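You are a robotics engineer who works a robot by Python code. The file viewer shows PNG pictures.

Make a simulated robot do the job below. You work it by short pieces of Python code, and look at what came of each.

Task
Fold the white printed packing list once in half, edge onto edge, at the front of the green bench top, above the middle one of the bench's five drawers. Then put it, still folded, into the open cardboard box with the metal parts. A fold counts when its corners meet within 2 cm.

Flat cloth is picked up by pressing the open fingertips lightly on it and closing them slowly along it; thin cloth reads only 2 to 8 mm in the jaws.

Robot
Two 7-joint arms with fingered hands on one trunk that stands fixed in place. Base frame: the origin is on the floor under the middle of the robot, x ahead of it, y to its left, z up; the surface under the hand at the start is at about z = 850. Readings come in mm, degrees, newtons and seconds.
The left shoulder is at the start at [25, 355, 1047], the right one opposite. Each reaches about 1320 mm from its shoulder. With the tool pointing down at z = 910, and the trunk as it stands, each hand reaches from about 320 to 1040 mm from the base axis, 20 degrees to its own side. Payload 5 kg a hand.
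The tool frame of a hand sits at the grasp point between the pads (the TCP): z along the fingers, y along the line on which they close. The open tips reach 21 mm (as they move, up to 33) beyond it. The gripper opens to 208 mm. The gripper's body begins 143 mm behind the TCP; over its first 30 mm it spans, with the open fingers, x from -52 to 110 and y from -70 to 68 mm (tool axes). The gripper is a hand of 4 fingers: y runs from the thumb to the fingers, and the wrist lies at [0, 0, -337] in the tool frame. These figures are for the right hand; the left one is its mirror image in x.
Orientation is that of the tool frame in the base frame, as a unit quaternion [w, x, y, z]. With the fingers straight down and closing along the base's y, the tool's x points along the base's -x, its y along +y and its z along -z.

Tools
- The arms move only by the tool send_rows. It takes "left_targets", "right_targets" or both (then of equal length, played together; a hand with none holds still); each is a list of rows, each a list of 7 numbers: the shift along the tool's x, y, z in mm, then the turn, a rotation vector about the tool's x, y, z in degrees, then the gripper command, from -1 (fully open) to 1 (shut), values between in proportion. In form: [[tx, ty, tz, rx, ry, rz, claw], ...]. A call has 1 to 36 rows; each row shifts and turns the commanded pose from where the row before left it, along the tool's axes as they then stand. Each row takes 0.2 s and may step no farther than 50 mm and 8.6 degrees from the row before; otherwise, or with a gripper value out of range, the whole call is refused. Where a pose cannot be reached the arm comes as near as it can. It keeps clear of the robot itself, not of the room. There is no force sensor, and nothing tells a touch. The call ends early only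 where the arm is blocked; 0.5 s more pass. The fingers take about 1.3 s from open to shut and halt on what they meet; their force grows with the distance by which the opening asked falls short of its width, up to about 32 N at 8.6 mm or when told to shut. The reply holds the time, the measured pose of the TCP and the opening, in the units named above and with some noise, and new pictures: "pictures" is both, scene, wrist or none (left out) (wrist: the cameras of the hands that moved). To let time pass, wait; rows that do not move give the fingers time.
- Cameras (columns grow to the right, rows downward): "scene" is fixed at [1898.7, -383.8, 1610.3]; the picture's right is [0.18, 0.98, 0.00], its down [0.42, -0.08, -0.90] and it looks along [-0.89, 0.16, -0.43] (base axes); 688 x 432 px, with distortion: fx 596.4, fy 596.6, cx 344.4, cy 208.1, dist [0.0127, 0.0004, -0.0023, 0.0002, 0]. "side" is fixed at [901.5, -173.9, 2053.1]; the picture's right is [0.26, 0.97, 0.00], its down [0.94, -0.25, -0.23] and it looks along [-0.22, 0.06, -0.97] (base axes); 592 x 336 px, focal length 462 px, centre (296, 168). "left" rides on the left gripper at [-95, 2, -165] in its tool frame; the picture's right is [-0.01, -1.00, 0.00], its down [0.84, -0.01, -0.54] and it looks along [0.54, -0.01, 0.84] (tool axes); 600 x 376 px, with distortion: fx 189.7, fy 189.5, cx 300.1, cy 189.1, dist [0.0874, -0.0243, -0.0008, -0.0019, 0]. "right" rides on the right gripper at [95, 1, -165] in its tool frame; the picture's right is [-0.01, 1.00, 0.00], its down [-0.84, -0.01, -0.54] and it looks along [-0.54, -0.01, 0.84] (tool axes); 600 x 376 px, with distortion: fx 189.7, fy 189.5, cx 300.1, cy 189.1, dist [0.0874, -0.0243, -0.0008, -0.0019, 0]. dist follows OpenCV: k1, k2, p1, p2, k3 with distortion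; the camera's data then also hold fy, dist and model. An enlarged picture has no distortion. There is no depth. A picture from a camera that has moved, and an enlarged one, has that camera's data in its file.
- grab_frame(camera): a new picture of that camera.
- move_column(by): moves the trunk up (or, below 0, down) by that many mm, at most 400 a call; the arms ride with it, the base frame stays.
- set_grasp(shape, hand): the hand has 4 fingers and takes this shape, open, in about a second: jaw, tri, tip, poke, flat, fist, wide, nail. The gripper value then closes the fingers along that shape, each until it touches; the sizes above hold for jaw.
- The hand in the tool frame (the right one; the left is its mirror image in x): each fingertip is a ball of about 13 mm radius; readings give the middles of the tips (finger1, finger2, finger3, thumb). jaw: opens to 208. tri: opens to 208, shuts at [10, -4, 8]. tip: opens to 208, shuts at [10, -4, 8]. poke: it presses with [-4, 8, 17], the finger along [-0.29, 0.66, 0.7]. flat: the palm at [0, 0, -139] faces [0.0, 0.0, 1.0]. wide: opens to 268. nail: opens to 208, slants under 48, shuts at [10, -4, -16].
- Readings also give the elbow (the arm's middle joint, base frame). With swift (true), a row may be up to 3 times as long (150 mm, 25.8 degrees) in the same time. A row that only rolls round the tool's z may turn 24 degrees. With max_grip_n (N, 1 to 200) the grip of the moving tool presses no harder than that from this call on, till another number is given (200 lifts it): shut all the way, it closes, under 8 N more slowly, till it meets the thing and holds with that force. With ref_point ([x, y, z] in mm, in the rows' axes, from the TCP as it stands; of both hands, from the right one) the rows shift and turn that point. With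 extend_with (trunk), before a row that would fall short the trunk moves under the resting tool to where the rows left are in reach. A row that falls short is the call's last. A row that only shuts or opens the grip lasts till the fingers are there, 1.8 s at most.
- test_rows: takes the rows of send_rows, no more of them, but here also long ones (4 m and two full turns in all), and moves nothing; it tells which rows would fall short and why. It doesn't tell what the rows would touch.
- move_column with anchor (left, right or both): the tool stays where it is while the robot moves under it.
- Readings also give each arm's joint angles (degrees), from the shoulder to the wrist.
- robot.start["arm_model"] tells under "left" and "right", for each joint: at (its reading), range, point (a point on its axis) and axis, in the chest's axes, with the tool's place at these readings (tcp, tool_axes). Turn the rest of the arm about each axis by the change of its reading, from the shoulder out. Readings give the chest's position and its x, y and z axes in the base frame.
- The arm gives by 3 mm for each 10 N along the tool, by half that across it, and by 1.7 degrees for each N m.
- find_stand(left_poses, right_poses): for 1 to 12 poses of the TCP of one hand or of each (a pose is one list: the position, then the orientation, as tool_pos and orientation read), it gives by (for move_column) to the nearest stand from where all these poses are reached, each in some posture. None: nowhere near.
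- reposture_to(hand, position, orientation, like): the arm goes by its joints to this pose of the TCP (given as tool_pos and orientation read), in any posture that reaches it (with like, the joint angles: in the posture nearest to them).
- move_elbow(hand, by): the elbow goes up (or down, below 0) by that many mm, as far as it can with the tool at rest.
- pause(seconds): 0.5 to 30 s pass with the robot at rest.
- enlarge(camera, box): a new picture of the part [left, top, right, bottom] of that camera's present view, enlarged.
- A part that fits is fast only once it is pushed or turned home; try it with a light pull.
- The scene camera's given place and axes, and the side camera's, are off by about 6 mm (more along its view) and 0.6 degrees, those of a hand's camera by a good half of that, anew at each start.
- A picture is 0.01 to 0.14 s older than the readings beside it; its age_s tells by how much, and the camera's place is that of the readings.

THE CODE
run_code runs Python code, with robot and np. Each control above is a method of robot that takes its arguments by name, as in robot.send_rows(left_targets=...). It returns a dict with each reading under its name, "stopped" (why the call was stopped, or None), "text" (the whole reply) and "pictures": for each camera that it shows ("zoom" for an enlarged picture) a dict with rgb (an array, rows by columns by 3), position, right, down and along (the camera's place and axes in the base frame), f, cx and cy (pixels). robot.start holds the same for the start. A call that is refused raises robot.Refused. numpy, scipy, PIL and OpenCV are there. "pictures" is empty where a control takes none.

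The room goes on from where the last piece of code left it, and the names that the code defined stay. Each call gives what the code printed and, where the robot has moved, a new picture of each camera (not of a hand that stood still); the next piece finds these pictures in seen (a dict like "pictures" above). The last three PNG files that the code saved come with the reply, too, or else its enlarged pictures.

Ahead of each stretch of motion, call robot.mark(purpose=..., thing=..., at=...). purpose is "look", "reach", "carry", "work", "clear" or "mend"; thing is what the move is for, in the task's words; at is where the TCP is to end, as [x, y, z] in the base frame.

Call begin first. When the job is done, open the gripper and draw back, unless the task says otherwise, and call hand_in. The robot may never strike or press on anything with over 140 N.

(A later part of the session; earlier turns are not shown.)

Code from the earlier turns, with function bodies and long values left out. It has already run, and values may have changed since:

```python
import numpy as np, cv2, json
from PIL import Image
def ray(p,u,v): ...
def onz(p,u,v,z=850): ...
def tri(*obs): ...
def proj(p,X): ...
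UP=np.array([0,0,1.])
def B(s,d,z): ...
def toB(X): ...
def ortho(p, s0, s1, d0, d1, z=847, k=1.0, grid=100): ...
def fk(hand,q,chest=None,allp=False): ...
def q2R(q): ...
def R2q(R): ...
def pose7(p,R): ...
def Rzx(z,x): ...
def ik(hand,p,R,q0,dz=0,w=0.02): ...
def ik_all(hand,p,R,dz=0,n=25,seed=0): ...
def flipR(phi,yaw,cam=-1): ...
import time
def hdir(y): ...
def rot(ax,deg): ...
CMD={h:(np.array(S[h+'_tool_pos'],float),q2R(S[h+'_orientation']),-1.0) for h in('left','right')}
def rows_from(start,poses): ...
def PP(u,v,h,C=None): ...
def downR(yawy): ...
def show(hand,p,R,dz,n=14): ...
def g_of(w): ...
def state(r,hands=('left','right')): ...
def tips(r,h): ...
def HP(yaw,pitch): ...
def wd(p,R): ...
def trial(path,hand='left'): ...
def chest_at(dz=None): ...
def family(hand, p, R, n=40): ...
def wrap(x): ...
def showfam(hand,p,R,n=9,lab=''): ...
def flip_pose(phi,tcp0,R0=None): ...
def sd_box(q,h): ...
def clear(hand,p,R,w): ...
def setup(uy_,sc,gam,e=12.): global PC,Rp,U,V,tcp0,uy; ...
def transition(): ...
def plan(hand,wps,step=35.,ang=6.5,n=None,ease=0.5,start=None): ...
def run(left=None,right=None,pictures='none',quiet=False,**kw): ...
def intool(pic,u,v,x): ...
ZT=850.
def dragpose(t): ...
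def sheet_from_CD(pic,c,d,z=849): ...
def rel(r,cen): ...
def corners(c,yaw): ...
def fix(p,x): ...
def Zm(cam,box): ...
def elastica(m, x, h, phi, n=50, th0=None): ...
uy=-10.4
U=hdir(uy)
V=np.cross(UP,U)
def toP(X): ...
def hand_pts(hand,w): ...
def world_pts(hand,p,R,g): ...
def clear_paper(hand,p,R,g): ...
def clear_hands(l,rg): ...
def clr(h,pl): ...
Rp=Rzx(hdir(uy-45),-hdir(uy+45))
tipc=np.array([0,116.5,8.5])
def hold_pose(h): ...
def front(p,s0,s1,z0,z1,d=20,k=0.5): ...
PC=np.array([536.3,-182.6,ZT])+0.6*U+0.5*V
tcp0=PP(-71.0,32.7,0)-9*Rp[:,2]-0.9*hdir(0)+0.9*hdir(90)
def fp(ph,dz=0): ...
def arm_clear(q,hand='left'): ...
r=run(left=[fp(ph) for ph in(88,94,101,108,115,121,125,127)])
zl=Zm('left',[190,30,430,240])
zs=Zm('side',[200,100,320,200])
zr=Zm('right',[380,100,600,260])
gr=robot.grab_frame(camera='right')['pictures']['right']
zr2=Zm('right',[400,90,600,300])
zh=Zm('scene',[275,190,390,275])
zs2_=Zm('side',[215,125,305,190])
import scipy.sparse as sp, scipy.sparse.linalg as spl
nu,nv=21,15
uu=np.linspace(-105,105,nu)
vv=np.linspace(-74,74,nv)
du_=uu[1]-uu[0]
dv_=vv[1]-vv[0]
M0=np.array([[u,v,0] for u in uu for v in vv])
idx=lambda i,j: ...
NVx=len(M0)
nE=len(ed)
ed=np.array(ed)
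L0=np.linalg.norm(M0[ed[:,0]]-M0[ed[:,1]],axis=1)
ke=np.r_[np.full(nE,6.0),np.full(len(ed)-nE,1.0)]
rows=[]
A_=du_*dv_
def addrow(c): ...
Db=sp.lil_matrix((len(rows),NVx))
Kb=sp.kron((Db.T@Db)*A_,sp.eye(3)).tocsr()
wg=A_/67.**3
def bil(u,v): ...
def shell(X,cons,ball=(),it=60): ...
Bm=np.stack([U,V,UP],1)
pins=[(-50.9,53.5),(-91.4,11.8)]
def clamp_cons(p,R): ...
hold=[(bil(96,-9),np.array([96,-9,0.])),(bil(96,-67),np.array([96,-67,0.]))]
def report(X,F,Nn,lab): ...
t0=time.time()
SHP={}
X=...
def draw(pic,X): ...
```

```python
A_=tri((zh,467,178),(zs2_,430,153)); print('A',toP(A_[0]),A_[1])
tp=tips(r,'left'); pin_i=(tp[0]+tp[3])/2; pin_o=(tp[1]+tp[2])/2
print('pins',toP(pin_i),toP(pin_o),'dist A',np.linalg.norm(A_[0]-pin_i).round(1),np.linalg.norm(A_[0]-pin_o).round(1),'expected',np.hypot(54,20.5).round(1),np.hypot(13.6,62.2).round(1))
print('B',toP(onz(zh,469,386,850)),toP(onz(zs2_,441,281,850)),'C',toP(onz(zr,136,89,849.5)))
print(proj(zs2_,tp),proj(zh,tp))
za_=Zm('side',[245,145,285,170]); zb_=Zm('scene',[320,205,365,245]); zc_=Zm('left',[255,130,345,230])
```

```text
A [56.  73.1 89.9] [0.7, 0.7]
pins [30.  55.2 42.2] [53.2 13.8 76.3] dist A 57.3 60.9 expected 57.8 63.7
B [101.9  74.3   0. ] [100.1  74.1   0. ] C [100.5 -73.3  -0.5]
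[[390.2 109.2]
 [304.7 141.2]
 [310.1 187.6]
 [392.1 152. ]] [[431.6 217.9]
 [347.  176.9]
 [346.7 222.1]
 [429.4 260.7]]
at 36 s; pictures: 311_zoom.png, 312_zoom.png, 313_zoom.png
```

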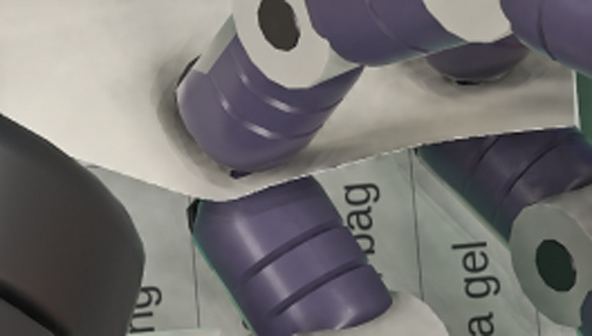

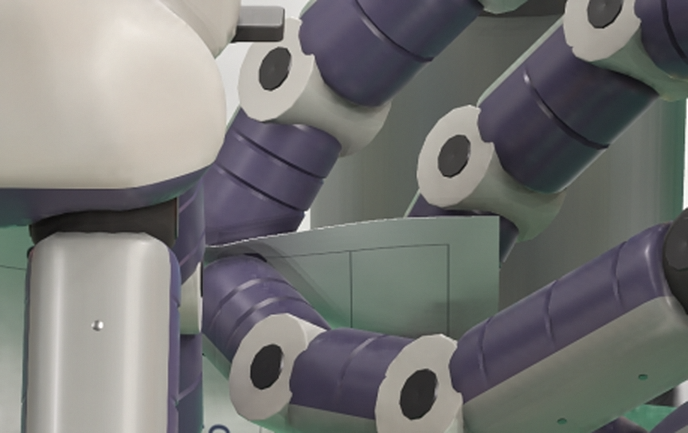

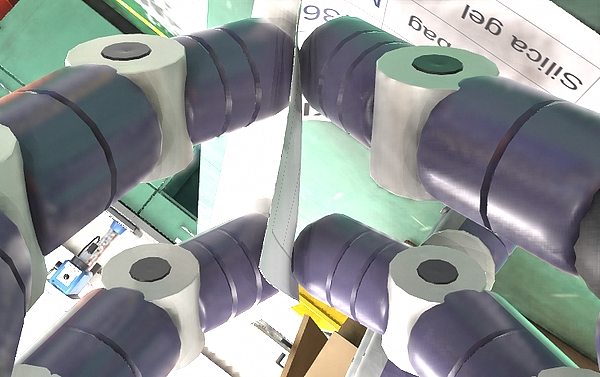

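```python
PC0=PC.copy(); tcp00=tcp0.copy()
PC=PC0-4.3*U; tcp0=tcp00-4.3*U
def clamp_cons(p,R,e=1.0):
    Mx=Bm.T@R@Rp.T@Bm; t0=toP(tcp0); cons=[]
    for u,v in pins:
        for a_,b_ in((e,0),(-e,0),(0,e),(0,-e)):
            q=np.array([u+a_,v+b_,0]); cons.append((bil(u+a_,v+b_),toP(p)+Mx@(q-t0)))
    return cons
def pt_cons(p,R):
    Mx=Bm.T@R@Rp.T@Bm; t0=toP(tcp0)
    return [(bil(u,v),toP(p)+Mx@(np.array([u,v,0])-t0)) for u,v in pins]
SUB=sp.csr_matrix(np.array([bil(u,v) for u in np.linspace(-105,30,40) for v in np.linspace(-74,74,43)]))
def shell2(X,cons,balls=(),it=80):
    Wm=sp.kron(sp.csr_matrix(np.array([c[0] for c in cons])),sp.eye(3)).tocsr(); Tg=np.concatenate([c[1] for c in cons]); kc=3.; kb=0.5; m=len(ed)
    def parts(X):
        d=X[ed[:,0]]-X[ed[:,1]]; l=np.linalg.norm(d,axis=1); pen=np.minimum(X[:,2],0); x=X.ravel(); rc=Wm@x-Tg
        En=.5*x@(Kb@x)+.5*(ke*(l-L0)**2).sum()+wg*X[:,2].sum()+.5*(pen**2).sum()+.5*kc*rc@rc; bs=[]
        Y=SUB@X
        for c in balls:
            e=Y-c; dl=np.linalg.norm(e,axis=1); k=np.where(dl<13)[0]; bs.append((k,e[k]/dl[k,None],dl[k]-13)); En+=.5*kb*((dl[k]-13)**2).sum()
        return En,d,l,pen,rc,bs
    lam=1e-2
    for k in range(it):
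        En,d,l,pen,rc,bs=parts(X); n=d/l[:,None]
        J=sp.csr_matrix((np.r_[n.ravel(),-n.ravel()],(np.tile(np.repeat(np.arange(m),3),2),np.r_[(ed[:,0,None]*3+np.arange(3)).ravel(),(ed[:,1,None]*3+np.arange(3)).ravel()])),shape=(m,3*NVx))
        g=Kb@X.ravel()+J.T@(ke*(l-L0))+kc*Wm.T@rc; g[2::3]+=wg+pen; dg=np.zeros(3*NVx); dg[2::3]=(X[:,2]<0)
        Hm=Kb+J.T@sp.diags(ke)@J+kc*Wm.T@Wm+sp.diags(dg)
        for kk,nn,pe in bs:
            if len(kk):
                Jb=sp.csr_matrix((SUB[kk].toarray()[:,:,None]*nn[:,None,:]).reshape(len(kk),-1)); g=g+kb*Jb.T@pe; Hm=Hm+kb*Jb.T@Jb
        for _ in range(8):
            st=-spl.spsolve((Hm+lam*sp.eye(3*NVx)).tocsc(),g).reshape(-1,3)
            if np.abs(st).max()<4 and parts(X+st)[0]<En: X=X+st; lam=max(lam/3,1e-6); break
            lam*=5
        if np.abs(st).max()<3e-3: break
    En,d,l,pen,rc,bs=parts(X)
    return X,-kc*rc.reshape(-1,3),-pen,En
X0,F,Nn,En=shell2(SHP[127],pt_cons(*fp(127)[:2])+hold,it=200); report(X0,F,Nn,'pt127')
X1,F,Nn,En=shell2(X0,pt_cons(*fp(136)[:2])+hold,it=200); report(X1,F,Nn,'pt136')
for j in(1,4,7,10): print('v',vv[j].round(0),X1[j::nv][:13:2][:,[0,2]].round(0).tolist())
def sweep(pathuh,vs):
    X=X1; print('--',vs)
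    for a_,b_ in zip(pathuh[:-1],pathuh[1:]):
        for t in np.linspace(0,1,5)[1:]:
            u,h=np.array(a_)*(1-t)+np.array(b_)*t
            X,F,Nn,En=shell2(X,pt_cons(*fp(136)[:2])+hold,[np.array([u,v,h]) for v in vs],it=40)
        report(X,F,Nn,'%s N %.1f'%(b_,Nn.sum()))
sweep([(-25,85),(5,72),(22,55),(22,40),(16,28),(10,20)],(25,-33))
sweep([(-20,85),(0,70),(10,55),(10,40),(9,28),(8,20)],(25,-33))
```

```text
pt127 mu_u -0.23 mu_v -0.30 mu_turn 0.52 Fz/N 0.00 cen [39. 37. -0.] D [ 44. -67. 107.] A [85. 66. 57.] umin R -2 L 2 topR 107
pt136 mu_u -0.15 mu_v -0.29 mu_turn 0.51 Fz/N -0.01 cen [39. 38. -0.] D [ 60. -66. 101.] A [93. 65. 40.] umin R 3 L 3 topR 101
v -63.0 [[62.0, 98.0], [43.0, 89.0], [25.0, 78.0], [10.0, 64.0], [3.0, 44.0], [7.0, 24.0], [22.0, 9.0]]
v -32.0 [[69.0, 87.0], [49.0, 79.0], [30.0, 71.0], [13.0, 58.0], [3.0, 40.0], [6.0, 20.0], [22.0, 6.0]]
v 0.0 [[76.0, 73.0], [56.0, 67.0], [36.0, 61.0], [17.0, 52.0], [4.0, 36.0], [5.0, 16.0], [21.0, 3.0]]
v 32.0 [[84.0, 58.0], [63.0, 53.0], [43.0, 48.0], [23.0, 43.0], [6.0, 31.0], [4.0, 11.0], [21.0, 1.0]]
-- (25, -33)
(5, 72) N 0.3 mu_u -0.15 mu_v -0.29 mu_turn 0.51 Fz/N -0.01 cen [39. 38. -0.] D [ 60. -66. 101.] A [93. 65. 40.] umin R 3 L 3 topR 101
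(22, 55) N 0.4 mu_u -0.19 mu_v -0.50 mu_turn 0.48 Fz/N 0.00 cen [32. 19. -0.] D [ 75. -74.  70.] A [87. 71. 57.] umin R -1 L 3 topR 70
(22, 40) N 0.6 mu_u -0.13 mu_v 0.21 mu_turn -0.15 Fz/N 0.00 cen [26. -3. -0.] D [ 84. -73.  65.] A [78. 74. 70.] umin R 3 L 1 topR 65
(16, 28) N 0.9 mu_u -0.06 mu_v 0.25 mu_turn -0.20 Fz/N 0.00 cen [20. -1. -0.] D [ 90. -71.  61.] A [71. 74. 78.] umin R 3 L 1 topR 61
(10, 20) N 0.9 mu_u -0.65 mu_v 0.16 mu_turn -0.09 Fz/N 0.00 cen [18.  1. -0.] D [ 87. -72.  62.] A [72. 74. 77.] umin R 2 L 1 topR 62
-- (25, -33)
(0, 70) N 0.3 mu_u -0.15 mu_v -0.29 mu_turn 0.51 Fz/N -0.01 cen [39. 38. -0.] D [ 60. -66. 101.] A [93. 65. 40.] umin R 3 L 3 topR 101
(10, 55) N 0.4 mu_u -0.24 mu_v -0.52 mu_turn 0.47 Fz/N 0.00 cen [33. 22. -0.] D [ 68. -73.  83.] A [89. 70. 53.] umin R -0 L 3 topR 83
(10, 40) N 0.6 mu_u -0.21 mu_v -0.11 mu_turn 0.05 Fz/N 0.00 cen [27.  2. -0.] D [ 73. -74.  76.] A [82. 73. 65.] umin R 1 L 2 topR 76
(9, 28) N 1.0 mu_u -0.12 mu_v 0.16 mu_turn -0.09 Fz/N 0.00 cen [18. -2. -0.] D [ 82. -73.  68.] A [75. 74. 74.] umin R 2 L 1 topR 68
(8, 20) N 0.9 mu_u -0.48 mu_v 0.14 mu_turn -0.10 Fz/N 0.00 cen [18.  1. -0.] D [ 85. -73.  64.] A [72. 74. 77.] umin R 2 L 1 topR 64
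at 36 s; pictures: none, as the robot has not moved
```

```python
def hand_pts(hand,w):
    sx=1 if hand=='right' else -1
    ww=[0,29,104,208]
    ch=[(12+w/2,8.5,13.5),(np.interp(w,ww,[36,51,76,106]),np.interp(w,ww,[-14,-16,-23,-24]),16),(np.interp(w,ww,[59,70,82,92]),np.interp(w,ww,[-62,-66,-71,-72]),17),(50,-128,18)]
    pts=[]
    for x in(29,-29):
        for sy in(1,-1):
            for a_,b_ in zip(ch[:-1],ch[1:]):
                for t in(0,.33,.66):
                    y,z,rr=np.array(a_)*(1-t)+np.array(b_)*t; pts.append([x,sy*y,z,rr])
    for x in(-38,38):
        for y in(-54,54):
            for z in(-140,-175,-205): pts.append([x,y,z,19])
    pts+= [[sx*97,0,-165,20],[sx*70,0,-180,14],[0,0,-260,50],[0,0,-337,60]]
    return np.array(pts,float)
def lowrim(p,R):
    out=[]
    for x in(-29,29):
        for y,z in((36,-14),(59,-62)):
            c=p+R@np.array([x,-y,z]); ax=R[:,0]*np.sign(-R[2,0]); dn=-UP+ax*ax[2]; dn/=np.linalg.norm(dn)
            out.append(toP(c+13.5*ax+15*dn))
    return np.array(out)
for ph in(127,132,135,138): print(ph,clear_hands(fp(ph),CMD['right']),lowrim(*fp(ph)[:2])[:2].round(0).tolist())
r=run(left=[fp(130),fp(133),fp(135)])
zrA=Zm('right',[380,100,600,260])
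hp=CMD['right']
r=run(right=[(hp[0]+[0,0,3],hp[1],-1.),(hp[0]+[0,0,9],hp[1],-1.),(hp[0]+[0,0,15],hp[1],-1.)])
zl=Zm('left',[190,30,430,240]); zs=Zm('side',[215,125,305,190]); zr=Zm('right',[380,100,600,260])
```

```text
127 10.0 [[68.0, 72.0, 12.0], [107.0, 106.0, 26.0]]
132 7.0 [[70.0, 73.0, 6.0], [110.0, 107.0, 16.0]]
135 6.0 [[71.0, 74.0, 3.0], [111.0, 108.0, 10.0]]
138 5.0 [[72.0, 74.0, -1.0], [112.0, 108.0, 5.0]]
left pos [ 594.7 -153.8  907.5] err [ 0.2 -1.5  2.1] ang [-0.2 -0.  -0.4] w 0.0 q [55.6, -0.8, -39.3, 69.6, -81.8, 105.7, 73.4] elb [453.3, 324.1, 911.3]
   tips [[-29.8, 12.4, 8.7], [28.8, 14.5, 9.4], [28.4, -10.0, 9.0], [-29.7, -11.0, 9.6]]
t 37.0 stopped None chest [0.1, 0.8, 1177.2]
right pos [ 736.  -258.6  899.1] err [-0.7 -0.1 -0.7] ang [-0.  -0.2 -0.3] w 207.8 q [-61.0, 146.6, 57.3, 101.5, -76.7, 68.1, 71.0] elb [417.2, -610.4, 1374.8]
   tips [[29.2, 117.0, 8.5], [-28.9, 115.9, 8.8], [-29.2, -115.8, 8.8], [28.8, -116.9, 8.4]]
t 38.3 stopped None chest [0.8, -0.8, 1177.0]
at 38 s; pictures: scene, right, left, side, 317_zoom.png, 318_zoom.png, 319_zoom.png
```

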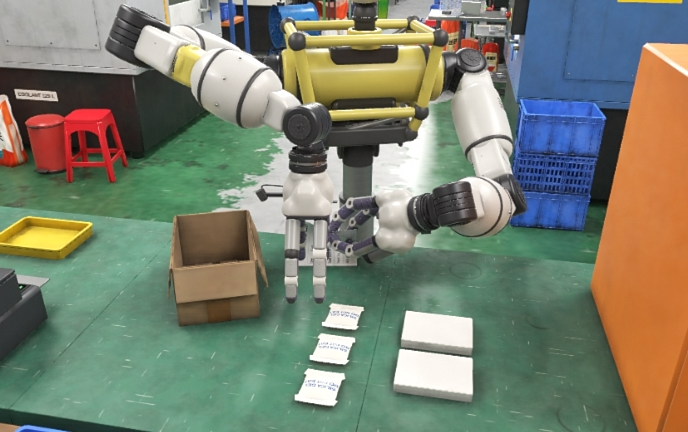

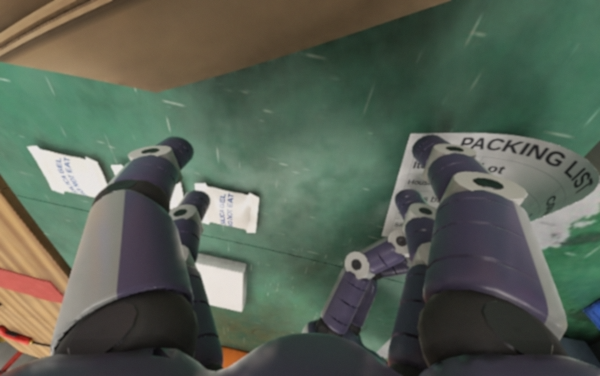

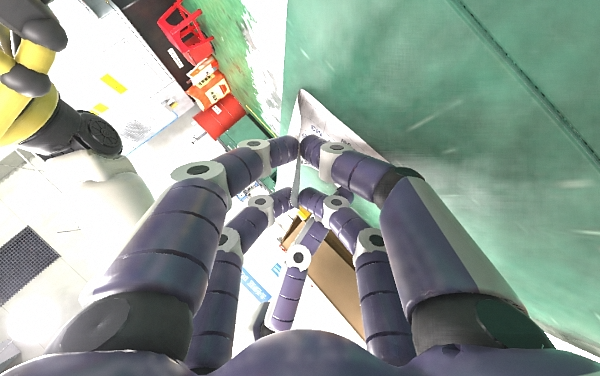

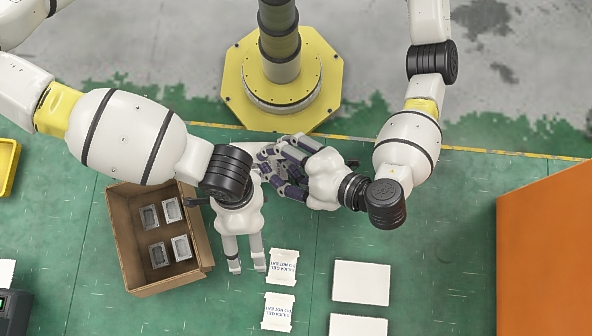

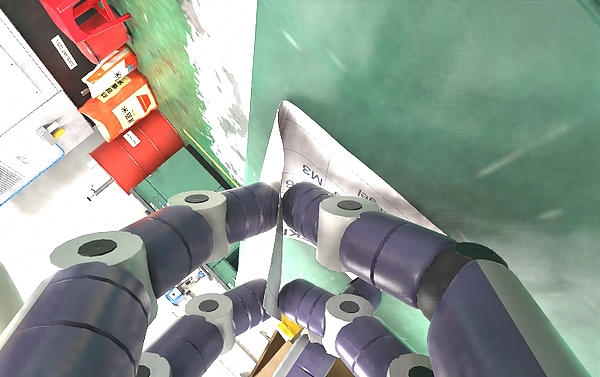

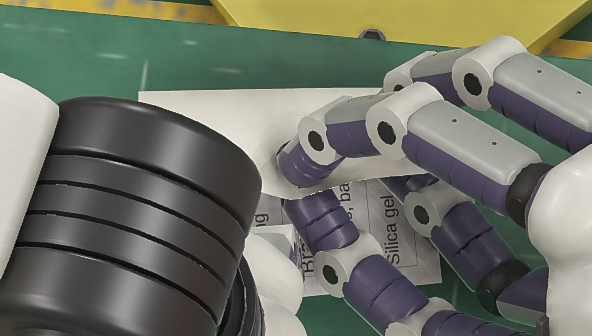

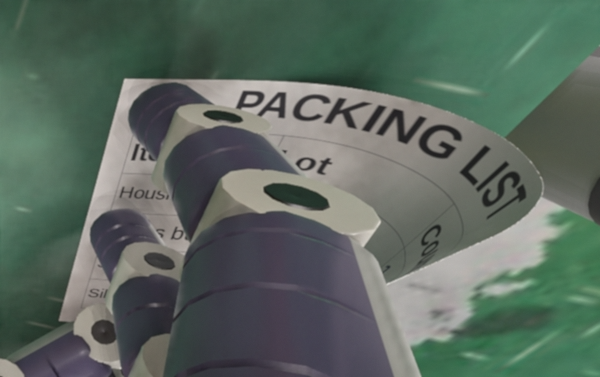

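```python
print('C',toP(onz(zr,124,78,849.5)),'B',toP(onz(zs,441.5,283,850)),'kink',toP(onz(zl,283,99,851)))
def press_pose(u,v,h,lean=20,g=-1.):
    R=rot(V,-lean)@downR(uy+180); return (PP(u,v,h)-R@tipc,R,g)
print(toP(CMD['right'][0]+CMD['right'][1]@tipc))
wr=[press_pose(104,-42,75,9),press_pose(85,-42,122,12),press_pose(30,-36,132,16),press_pose(-14,-20,112,19),press_pose(-16,-10,84),press_pose(6,-8,66),press_pose(18,-8,48),press_pose(17,-8,34)]
plR=plan('right',wr,step=26,ease=0.4)
X1,F,Nn,En=shell2(SHP[135],clamp_cons(*fp(135)[:2],e=3)+hold,it=100)
def clear_sheet(x,X):
    Y,rr=world_pts('right',*x); return (np.linalg.norm(toP(Y)[:,None]-X[None],axis=2)-rr[:,None]).min().round(0)
print(len(plR),[int(clear_hands(CMD['left'],x)) for x in plR]); print([int(clear_sheet(x,X1)) for x in plR]); print(clr('right',plR))
print([int(clear_hands(CMD['left'],press_pose(u,v,13))) for u,v in((5,-8),(5,20),(5,35),(5,-40))])
print(trial(plR+[press_pose(5,-8,13)],'right'))
```

```text
C [105.7 -71.9  -0.5] B [105.5  74.3   0. ] kink [ 1.6 73.2  1. ]
[100.3 -39.   25.2]
14 [8, 10, 16, 29, 29, 23, 20, 26, 38, 38, 31, 14, 5, 6]
[18, 17, 17, 23, 26, 27, 36, 45, 50, 41, 23, 1, -8, -9]
[ 21.  67. 567.  23.]
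[12, -5, -10, 29]
every row is in reach
at 38 s; pictures: scene, side
```

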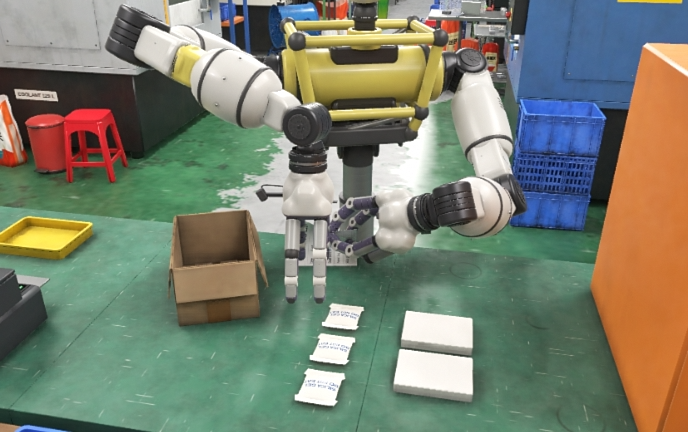

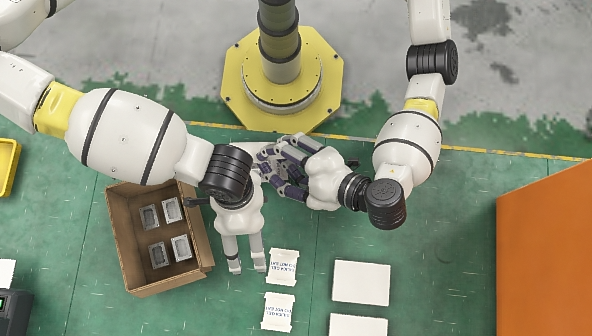

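```python
vp=-19
wr=[press_pose(104,-43,75,9),press_pose(85,-43,122,12),press_pose(30,-36,130,16),press_pose(-14,-24,110,19),press_pose(-16,vp,84),press_pose(6,vp,66),press_pose(19,vp,48),press_pose(18,vp,33)]
plR=plan('right',wr,step=22,ease=0.6)
print(len(plR),[int(clear_hands(CMD['left'],x)) for x in plR])
robot.mark(purpose='work',thing='packing list: press the fold flat',at=[float(x) for x in press_pose(6,vp,13)[0]])
r=run(right=plR); print(toP(tips(r,'right')))
zl=Zm('left',[190,30,430,240]); zs=Zm('side',[215,125,305,190]); zr=Zm('right',[350,90,550,240])
```

```text
18 [7, 9, 10, 15, 24, 30, 29, 22, 19, 23, 34, 40, 40, 31, 17, 8, 8, 9]
right pos [ 649.9 -222.9  929.5] err [-1.9 -0.3 -1.3] ang [0.1 0.1 0.1] w 207.8 q [-52.9, 146.5, 55.9, 121.7, -90.3, 65.5, 93.7] elb [385.3, -612.1, 1428.5]
   tips [[29.2, 117.0, 8.5], [-28.9, 115.9, 8.8], [-29.2, -115.8, 8.8], [28.8, -116.9, 8.4]]
t 42.4 stopped None chest [0.6, 0.5, 1177.5]
[[ 15.6 -49.   31.7]
 [ 16.6   9.1  31.9]
 [234.5   9.8 110.6]
 [235.6 -48.2 111.3]]
at 42 s; pictures: scene, right, side, 324_zoom.png, 325_zoom.png, 326_zoom.png
```

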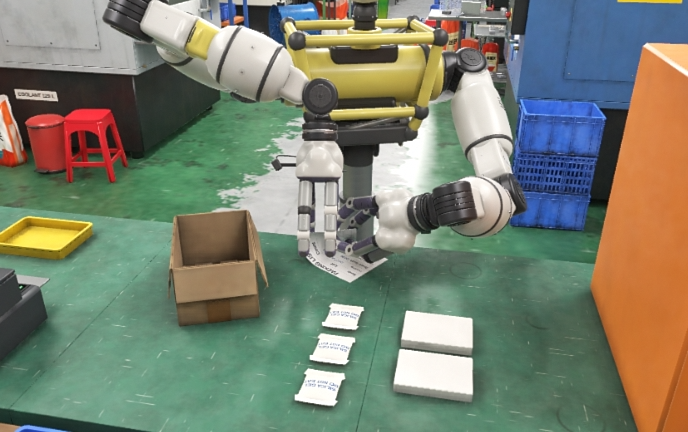

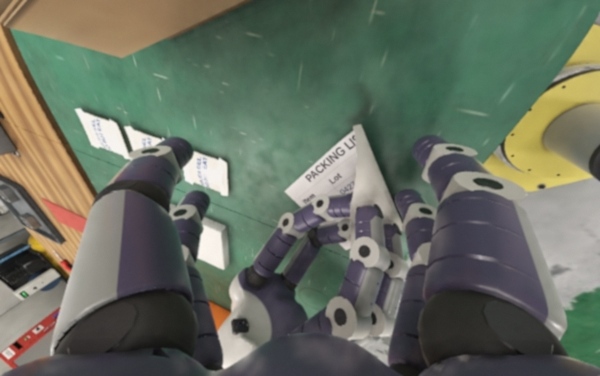

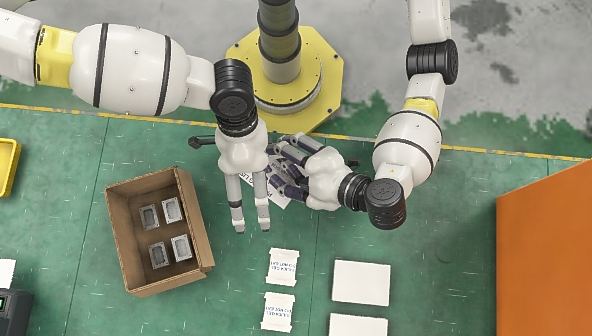

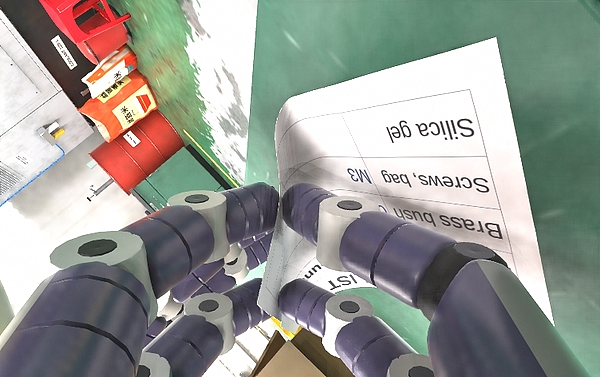

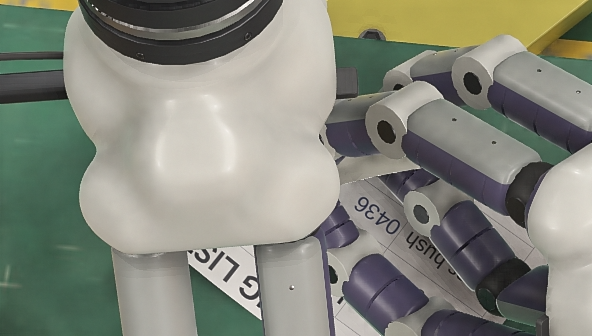

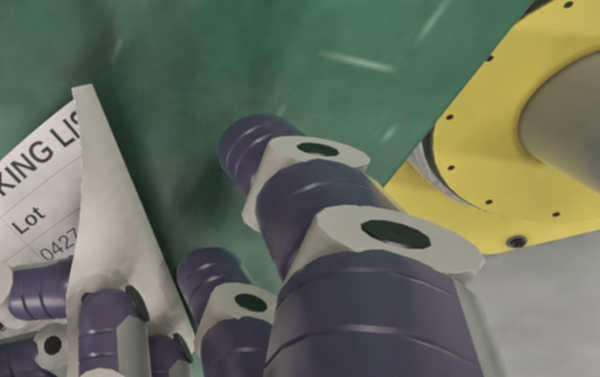

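```python
zh=Zm('scene',[285,195,415,290]); zs=Zm('side',[225,130,335,215]); zr=Zm('right',[265,110,425,260])
Bn=onz(zl,497,38,850); Cn=onz(seen['right'],285,193,850)
print('B',toP(Bn),'C',toP(Cn),np.linalg.norm(Bn-Cn),'yaw of long axis',np.degrees(np.arctan2(*(Bn-Cn)[1::-1]))-90)
print('left edge',toP(onz(zl,360,78,850)))
```

```text
B [ 72.7 153.3   0. ] C [181.8  61.    0. ] 142.9593406375487 yaw of long axis 39.38112028507243
left edge [ 39.4 115.    0. ]
at 42 s; pictures: 328_zoom.png, 329_zoom.png, 330_zoom.png
```

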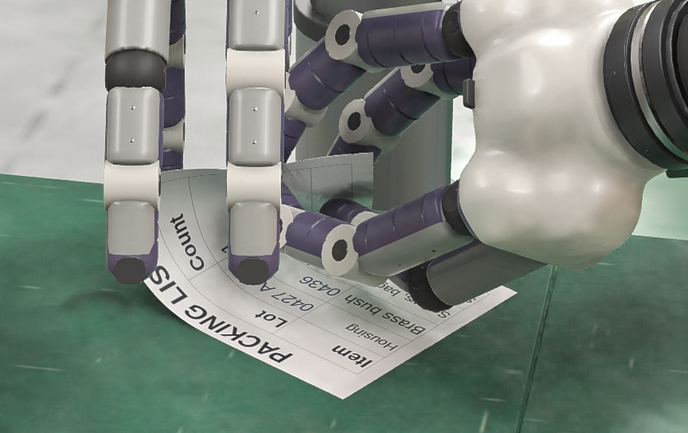

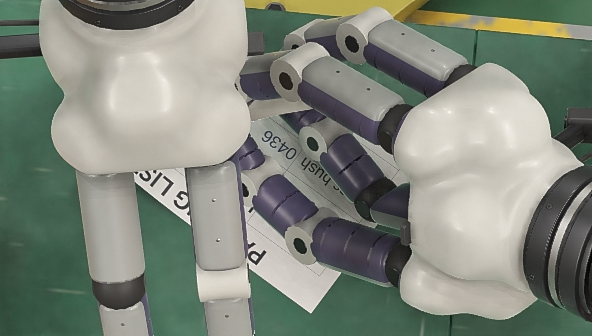

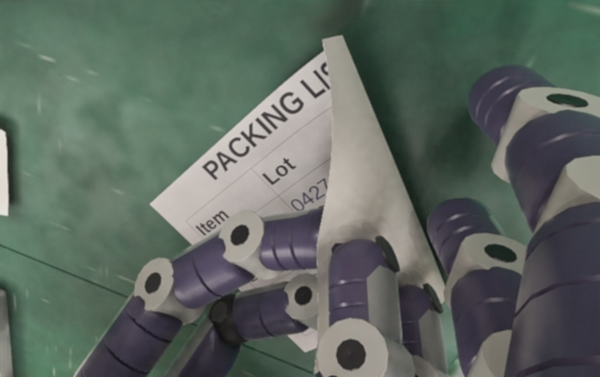

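```python
print('C',toP(onz(zh,345,398,850)),toP(onz(zs,315,314,850)),'B',toP(onz(zh,518,292,850)))
X=SHP[135].copy()
for ph in(135,110,90,75,60,45,30):
    for k in range(4): X,F,Nn,En=shell2(X,clamp_cons(*fp(ph)[:2],e=3),it=150)
    Bq,Cq=X[idx(nu-1,nv-1)],X[idx(nu-1,0)]
    print(ph,'free: B',Bq.round(0),'C',Cq.round(0),'yaw',(np.degrees(np.arctan2(*(Bq-Cq)[1::-1]))-90).round(0),'D',X[0].round(0))
def pin_pose(alpha=55,tilt=0,h=0,sh=(4.5,3.0)):
    # clamp line level (tilt=0) or outer end raised by tilt; the inner lower tip at height 13+h
    R=rot(V,180)@Rp; cl=(U-V)/2**.5
    R=rot(np.cross(R[:,2],-UP),alpha)@R
    R=rot(np.cross(cl,UP),tilt)@R
    pin_t=np.array([-29.,0,9]); tip_t=np.array([-29.,-11,9])
    p=PP(50.9-sh[0],53.5-sh[1],0)-R@pin_t
    p[2]+=ZT+13+h-(p+R@tip_t)[2]
    return (p,R,1.0)
def lefttips(x): return toP(x[0]+np.array([[-29,12.5,9],[29,13.5,9],[29,-10,9],[-29,-11,9]])@x[1].T)
print(lefttips(fp(135))); print(lefttips(pin_pose()),pin_pose()[1].round(2)); print(lefttips(pin_pose(55,20)))
def hold2(h,u=99,v=-41,lean=5): return press_pose(u,v,13+h,lean)
for lean in(8,4,0): print(lean,[clear_hands(x,hold2(0,lean=lean)) for x in(fp(120),pin_pose(52,25,10),pin_pose(55,12,3),pin_pose())],clear('right',*hold2(0,lean=lean)[:2],208),toB(hold2(0,lean=lean)[0]+hold2(0,lean=lean)[1]@np.array([-29,-116,9])))
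X=SHP[127].copy()
for lab,x in(('25',pin_pose(52,25,10)),('12',pin_pose(55,12,3)),('0',pin_pose())):
    for k in range(3): X,F,Nn,En=shell2(X,clamp_cons(*x[:2],e=3)+hold,it=100)
    report(X,F,Nn,lab)
for j in(0,3,6,9,12,14): print('v',vv[j].round(0),X[j::nv][:13:1][:,[0,2]].round(0).astype(int).tolist())
XP=X
```

```text
C [182.3  57.3   0. ] [183.9  59.3   0. ] B [ 72.  153.3   0. ]
135 free: B [122. 146.  -0.] C [207.  25.  -0.] yaw 35.0 D [ 82. -73.  69.]
110 free: B [126. 115.  -0.] C [176. -24.  -0.] yaw 20.0 D [ 41. -74.  97.]
90 free: B [124.  93.  -0.] C [148. -53.  -0.] yaw 9.0 D [  0. -74. 105.]
75 free: B [120.  82.  -0.] C [130. -66.  -0.] yaw 4.0 D [-30. -74. 100.]
60 free: B [115.  75.  -0.] C [117. -73.  -0.] yaw 1.0 D [-58. -74.  88.]
45 free: B [111.  72.  -0.] C [109. -76.  -0.] yaw -1.0 D [-80. -74.  68.]
30 free: B [107.  72.  -0.] C [105. -76.  -0.] yaw -1.0 D [-96. -73.  44.]
[[27.6 53.9 45.3]
 [55.9 12.9 75. ]
 [72.5 12.9 58.4]
 [44.2 53.9 28.7]]
[[39.2 43.3 26.5]
 [79.6  1.7 27.1]
 [93.2 15.3 13.6]
 [52.8 56.9 13. ]] [[ 0.6 -0.7 -0.5]
 [-0.8 -0.5 -0.3]
 [-0.   0.6 -0.8]]
[[37.4 45.  25.7]
 [75.2  6.  46. ]
 [92.1 16.4 33.4]
 [54.3 55.3 13. ]]
8 [np.float64(15.0), np.float64(3.0), np.float64(2.0), np.float64(-2.0)] [ -0. 115. 583.  25.] [-132.1  360.9  894.9]
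4 [np.float64(18.0), np.float64(4.0), np.float64(2.0), np.float64(-2.0)] [ -0. 115. 581.  24.] [-131.8  362.6  878.7]
0 [np.float64(20.0), np.float64(5.0), np.float64(2.0), np.float64(-1.0)] [ -0. 115. 579.  24.] [-131.7  363.1  862.5]
25 mu_u 0.09 mu_v 1.70 mu_turn -1.72 Fz/N 0.00 cen [44. -9. -0.] D [ 98. -71.  70.] A [73. 71. 75.] umin R 12 L 3 topR 70
12 mu_u 0.11 mu_v 1.05 mu_turn -0.83 Fz/N 0.00 cen [36.  4. -0.] D [102. -74.  42.] A [80. 63. 67.] umin R 10 L 1 topR 45
0 mu_u 0.13 mu_v 0.84 mu_turn -0.61 Fz/N 0.00 cen [34.  6. -0.] D [103. -74.  19.] A [86. 57. 60.] umin R 11 L 1 topR 38
v -74.0 [[103, 19], [93, 22], [83, 25], [73, 29], [64, 32], [54, 36], [43, 38], [33, 38], [23, 35], [14, 29], [11, 19], [14, 9], [22, 2]]
v -42.0 [[102, 12], [92, 14], [82, 17], [72, 20], [62, 24], [52, 28], [42, 31], [32, 33], [21, 31], [12, 26], [8, 17], [12, 7], [21, 1]]
v -11.0 [[102, 13], [91, 11], [81, 11], [71, 13], [60, 15], [51, 19], [41, 23], [31, 26], [20, 27], [11, 24], [6, 14], [11, 5], [21, 1]]
v 21.0 [[96, 30], [87, 25], [79, 19], [70, 14], [60, 11], [49, 12], [39, 14], [29, 18], [20, 22], [9, 21], [4, 12], [10, 3], [20, 0]]
v 53.0 [[91, 48], [82, 42], [74, 36], [65, 30], [56, 25], [47, 19], [39, 13], [29, 13], [18, 16], [8, 18], [2, 9], [9, 2], [19, 0]]
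v 74.0 [[86, 60], [78, 54], [69, 48], [60, 43], [52, 37], [45, 30], [38, 22], [29, 17], [19, 16], [8, 15], [1, 8], [8, 1], [19, 0]]
at 42 s; pictures: none, as the robot has not moved
```

```python
wr=[press_pose(10,-24,70,20),press_pose(10,-40,128,19),press_pose(60,-46,138,15),press_pose(120,-40,115,10),press_pose(135,-32,70,8)]
plR=plan('right',wr,step=27,ease=0.5)
n=len(plR); k0=3
x=np.clip((np.arange(1,n+1)-k0)/(n-k0),0,1); x=0.45*x+0.55*(3*x*x-2*x**3)
plL=[fp(135-60*t) for t in x]
print(n,np.abs(np.diff(x*60)).max(),[int(clear_hands(l,rg)) for l,rg in zip(plL,plR)],clr('right',plR))
print(robot.test_rows(left_targets=rows_from(CMD['left'],plL),right_targets=rows_from(CMD['right'],plR))['text'].split('\n')[0])
robot.mark(purpose='mend',thing='packing list: straighten the swung lower half and hold it again',at=[float(x) for x in wr[-1][0]])
r=run(left=plL,right=plR)
zl=Zm('left',[190,20,470,240]); zh=Zm('scene',[285,185,415,290]); zr=Zm('right',[340,90,600,280])
```

```text
12 8.477366255144034 [13, 17, 20, 22, 21, 28, 36, 38, 57, 78, 95, 106] [ 33.  78. 567.  30.]
every row is in reach
left pos [ 520.9 -139.7  928.4] err [ 0.9 -1.1  2.7] ang [ 0.1 -0.1  0. ] w 0.0 q [48.7, 15.5, -48.1, 121.8, -113.6, 83.7, 65.4] elb [413.6, 466.2, 864.9]
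   tips [[-29.8, 12.4, 8.7], [28.8, 14.5, 9.4], [29.5, -9.7, 9.5], [-29.7, -11.0, 9.6]]
right pos [ 771.2 -257.   943.8] err [-0.9  0.9 -0.8] ang [-0.1 -0.1  0.2] w 207.8 q [-63.9, 146.8, 64.7, 94.6, -76.6, 75.4, 66.4] elb [427.4, -608.0, 1358.1]
   tips [[29.2, 117.0, 8.5], [-28.9, 115.9, 8.8], [-29.2, -115.8, 8.8], [28.8, -116.9, 8.4]]
t 45.4 stopped None chest [1.1, 1.2, 1175.5]
at 45 s; pictures: scene, right, left, side, 333_zoom.png, 334_zoom.png, 335_zoom.png
```

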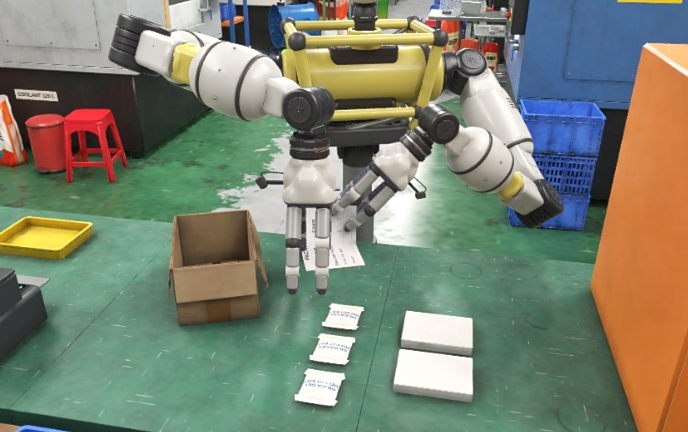

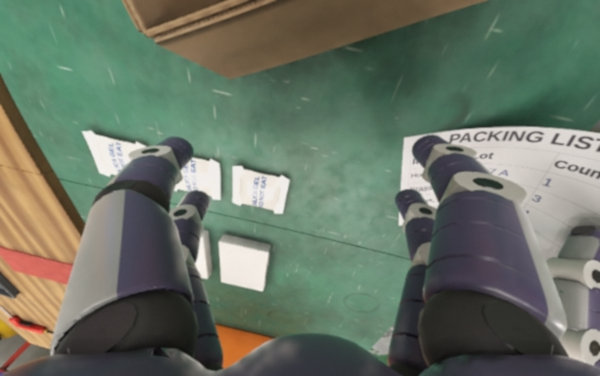

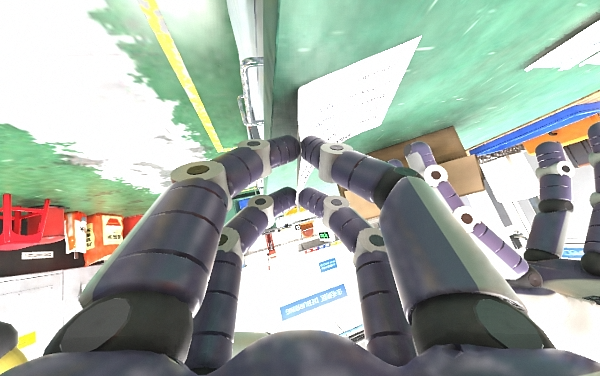

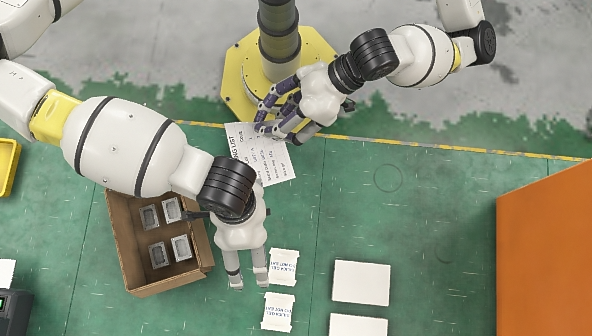

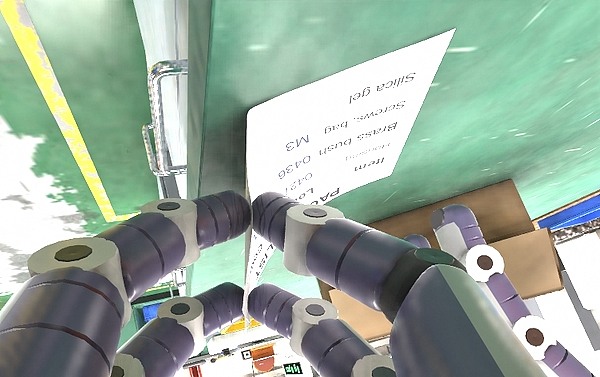

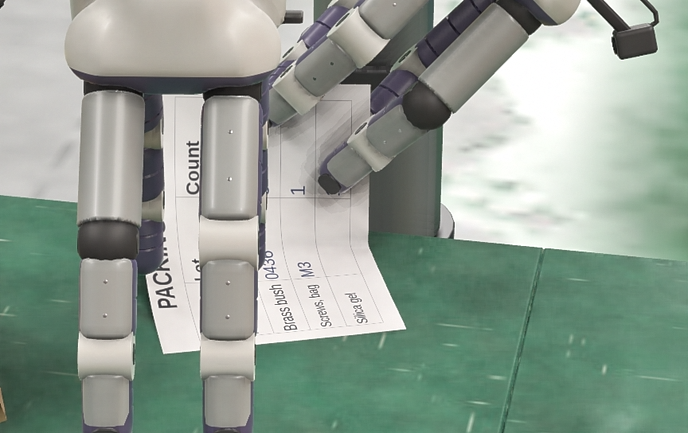

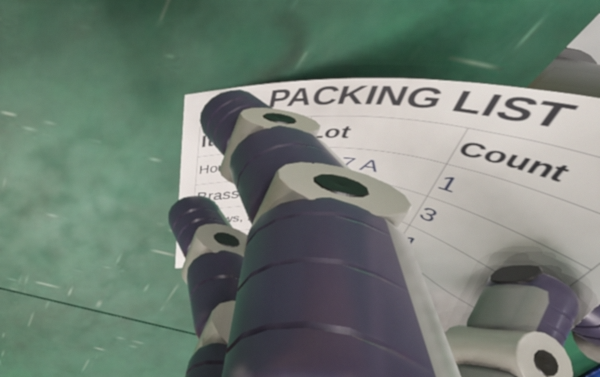

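```python
Bs=[onz(zh,406,329.5,850),onz(zl,455.5,27,850),onz(zr,174,268,850)]; Cs=[onz(zh,163,354,850),onz(zr,185,94,850)]
print('B',toP(np.array(Bs)),'C',toP(np.array(Cs)))
print('A',toP(tri((zh,366,84),(zh,366,84.01))[0]) if 0 else '')
Bn=np.mean(Bs[:2],0); Cn=Cs[0]*0.6+Cs[1]*0.4
yw=np.degrees(np.arctan2(*(Bn-Cn)[1::-1]))-90; print(np.linalg.norm(Bn-Cn),yw)
OLD=dict(uy=uy,PC=PC.copy(),tcp0=tcp0.copy(),Rp=Rp.copy())
t0P=toP(tcp0)
def setframe(c,yaw):
    global uy,U,V,PC,Rp,tcp0,Bm
    uy=yaw;U=hdir(uy);V=np.cross(UP,U);PC=np.array([c[0],c[1],ZT]);Bm=np.stack([U,V,UP],1)
    Rp=Rzx(hdir(uy-45),-hdir(uy+45)); tcp0=PP(*t0P)
setframe((Bn+Cn)/2-105*hdir(yw),yw)
print('PC',PC,toB(PC),'folded centre',toB(PP(52,0,0)),'fold ends',toB(PP(0,74,0)),toB(PP(0,-74,0)))
print('left now',lefttips(CMD['left']))
H0=hold2(0,u=99,v=-41,lean=9)
print(clear('right',*H0[:2],208),toB(H0[0]+H0[1]@np.array([-29,-116,9])))
P2=pin_pose(55,0,0,(4.5,0.5))
wl=[fp(92),fp(108),pin_pose(44,30,16,(4.5,0.5)),pin_pose(52,14,5,(4.5,0.5)),pin_pose(55,0,2,(4.5,0.5))]
for x in wl: print(lefttips(x).round(0).tolist(),clear_hands(x,H0),clear('left',*x[:2],0)[0])
plL=plan('left',wl,step=14,ang=6,ease=0.5)
plR=plan('right',[hold2(25,99,-41,9),H0],n=5)
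print(len(plL),robot.test_rows(left_targets=rows_from(CMD['left'],[CMD['left']]*5+plL),right_targets=rows_from(CMD['right'],plR+[H0]*len(plL)))['text'])
```

```text
B [[101.8  94.1   0. ]
 [ 98.6  95.3   0. ]
 [101.2  97.2   0. ]] C [[132.4 -50.1   0. ]
 [130.9 -49.4   0. ]]
A 
147.98899120384758 1.9469362594822144
PC [ 546.  -183.9  850. ] [-177.4   48.1  850. ] folded centre [-157.3   96.   850. ] fold ends [-109.1   19.5  850. ] [-245.6   76.7  850. ]
left now [[-26.4  61.   46.6]
 [-46.5  23.4  85.9]
 [-24.3  18.6  92. ]
 [ -4.2  56.2  52.6]]
[ -0. 124. 512.  51.] [-61.3 355.9 898.9]
[[-11.0, 54.0, 52.0], [-10.0, 13.0, 93.0], [13.0, 13.0, 92.0], [13.0, 54.0, 51.0]] 50.0 38.0
[[4.0, 54.0, 53.0], [16.0, 13.0, 92.0], [38.0, 13.0, 85.0], [26.0, 54.0, 46.0]] 26.0 32.0
[[37.0, 50.0, 44.0], [72.0, 14.0, 73.0], [89.0, 20.0, 59.0], [55.0, 56.0, 29.0]] 7.0 11.0
[[38.0, 47.0, 32.0], [77.0, 7.0, 47.0], [93.0, 18.0, 33.0], [54.0, 58.0, 18.0]] 3.0 4.0
[[39.0, 46.0, 28.0], [80.0, 4.0, 29.0], [93.0, 18.0, 16.0], [53.0, 59.0, 15.0]] -1.0 1.0
19 right hand would fall short: row 2, 4 (row 2: joint 1, 2 at its end (1 is at the shoulder); short by 9.0 mm and 2.0 degrees; another posture of the arm reaches the last pose; with extend_with the robot looks for a place from which the rows are in reach)
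left fingertips at the last pose, as now bent (base frame): [[584.0, -138.0, 880.0], [625.0, -178.0, 880.0], [639.0, -164.0, 866.0], [596.0, -123.0, 865.0]]
right fingertips at the last pose, as now bent (base frame): [[646.0, -251.0, 862.0], [645.0, -193.0, 862.0], [874.0, -185.0, 899.0], [877.0, -243.0, 900.0]]
at 45 s; pictures: scene, side
```

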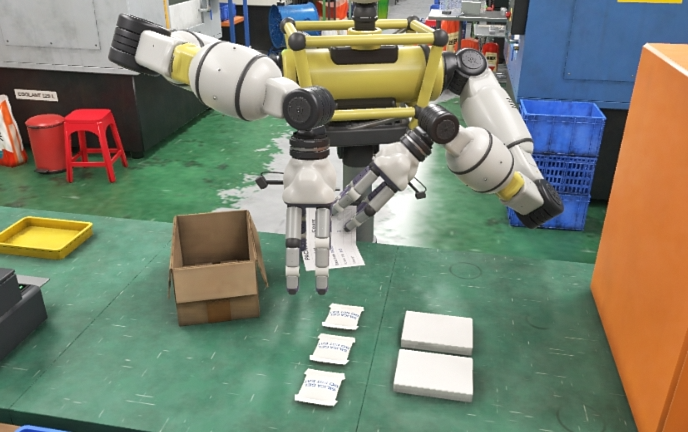

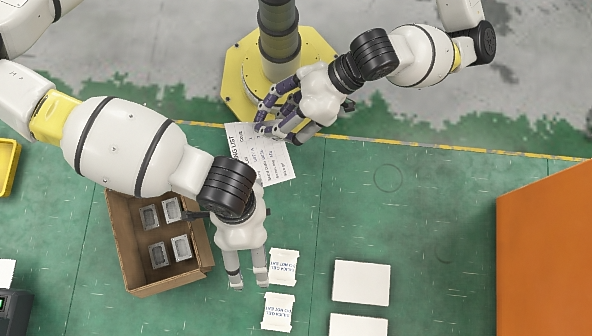

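```python
ok=None
for lean,n in((9,7),(10,7),(11,7),(12,7),(14,7)):
    H0=hold2(-2.5,u=98,v=-41,lean=lean)
    plR=plan('right',[hold2(24,98,-41,lean),H0],n=n,ease=0.7)
    t=trial(plR,'right'); print(lean,n,t[:140])
    if t.startswith('every'): ok=lean; break
if ok:
    robot.mark(purpose='mend',thing='packing list: hold its far edge again',at=[float(x) for x in H0[0]])
    r=run(right=plR); print(toP(tips(r,'right')))
    zl=Zm('left',[270,20,450,160]); zh=Zm('scene',[295,225,385,285]); zr=Zm('right',[360,110,600,260])
```

```text
9 7 right hand would fall short: row 3, 6 (row 3: joint 1, 2 at its end (1 is at the shoulder); short by 9.0 mm and 2.0 degrees; another posture
10 7 right hand would fall short: row 4 (row 4: joint 1, 2 at its end (1 is at the shoulder); short by 14.0 mm and 3.0 degrees; another posture o
11 7 right hand would fall short: row 6 (row 6: joint 1, 2 at its end (1 is at the shoulder); short by 8.0 mm and 0.0 degrees; another posture of
12 7 every row is in reach
right pos [ 758.2 -221.4  900.3] err [ 0.8 -3.7  7.3] ang [ 0.1 -0.5  0. ] w 207.8 q [-66.5, 146.7, 64.8, 101.1, -84.0, 69.1, 62.8] elb [436.1, -608.6, 1336.9]
   tips [[29.2, 117.0, 8.5], [-28.9, 115.9, 8.8], [-29.2, -115.8, 8.8], [28.8, -116.9, 8.4]]
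t 47.3 stopped None chest [0.5, -0.1, 1178.5]
[[ 98.5 -73.9  16.6]
 [ 99.6 -15.8  16.7]
 [325.8 -15.5  66.8]
 [326.8 -73.5  67.4]]
at 47 s; pictures: scene, right, side, 344_zoom.png, 345_zoom.png, 346_zoom.png
```

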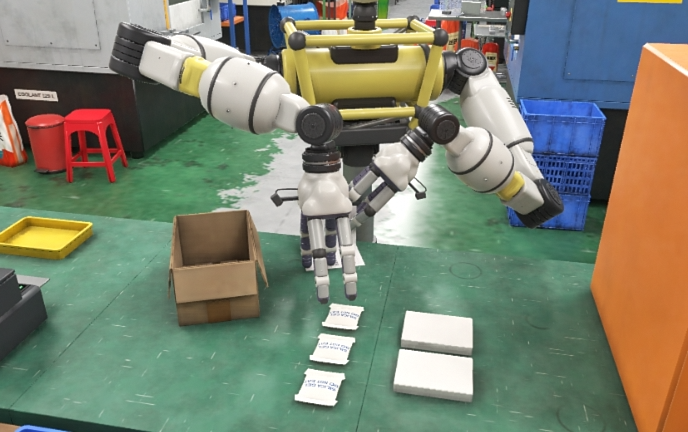

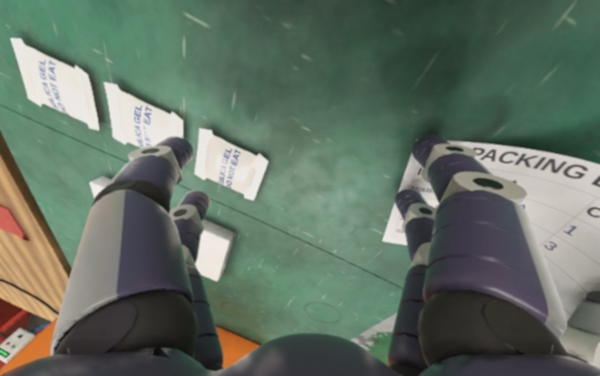

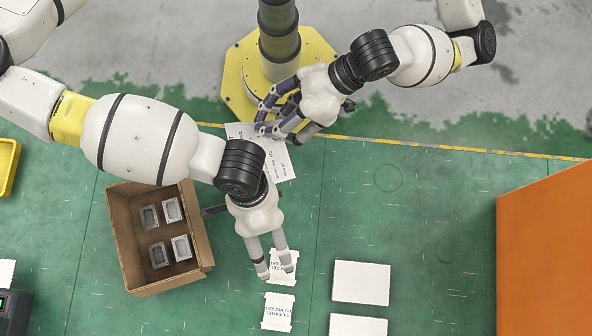

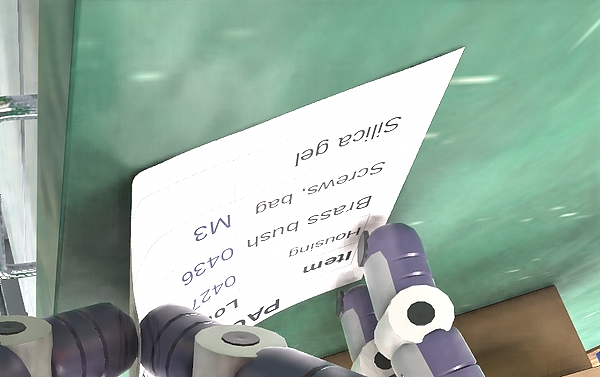

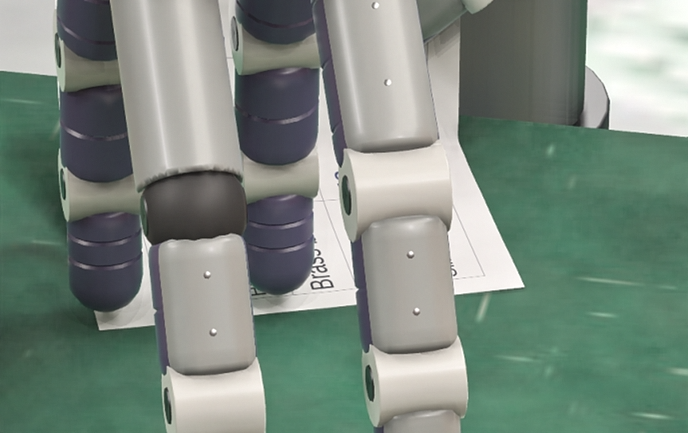

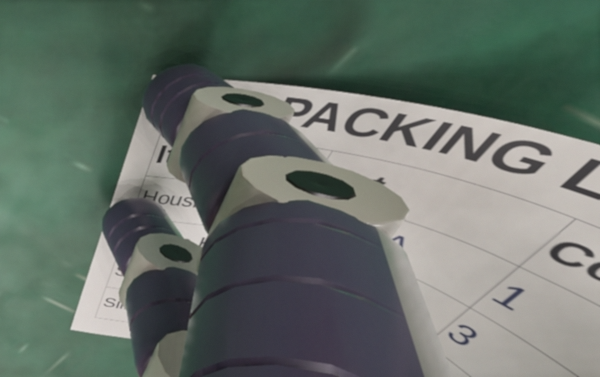

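```python
r=robot.move_elbow(hand='right',by=110); state(r); print(toP(tips(r,'right')))
```

```text
left pos [ 521.  -139.8  928.2] err [ 1.  -1.2  2.5] ang [ 0.  -0.1  0.2] w 0.0 q [48.6, 15.5, -48.2, 121.7, -113.5, 83.6, 65.3] elb [410.4, 466.0, 864.7]
   tips [[-29.8, 12.4, 8.7], [28.8, 14.5, 9.4], [29.5, -9.7, 9.5], [-29.7, -11.0, 9.6]]
right pos [ 758.  -221.3  900.6] err [ 0.6 -3.6  7.6] ang [ 0.1 -0.5  0. ] w 207.8 q [-66.5, 146.7, 64.8, 101.1, -84.0, 69.1, 62.7] elb [436.1, -608.6, 1336.9]
   tips [[29.2, 117.0, 8.5], [-28.9, 115.9, 8.8], [-29.2, -115.8, 8.8], [28.8, -116.9, 8.4]]
t 47.7 stopped None chest [0.2, -0.0, 1178.5]
[[ 98.3 -73.8  16.9]
 [ 99.4 -15.7  17. ]
 [325.6 -15.4  67.1]
 [326.6 -73.4  67.7]]
at 48 s; pictures: scene, side
```

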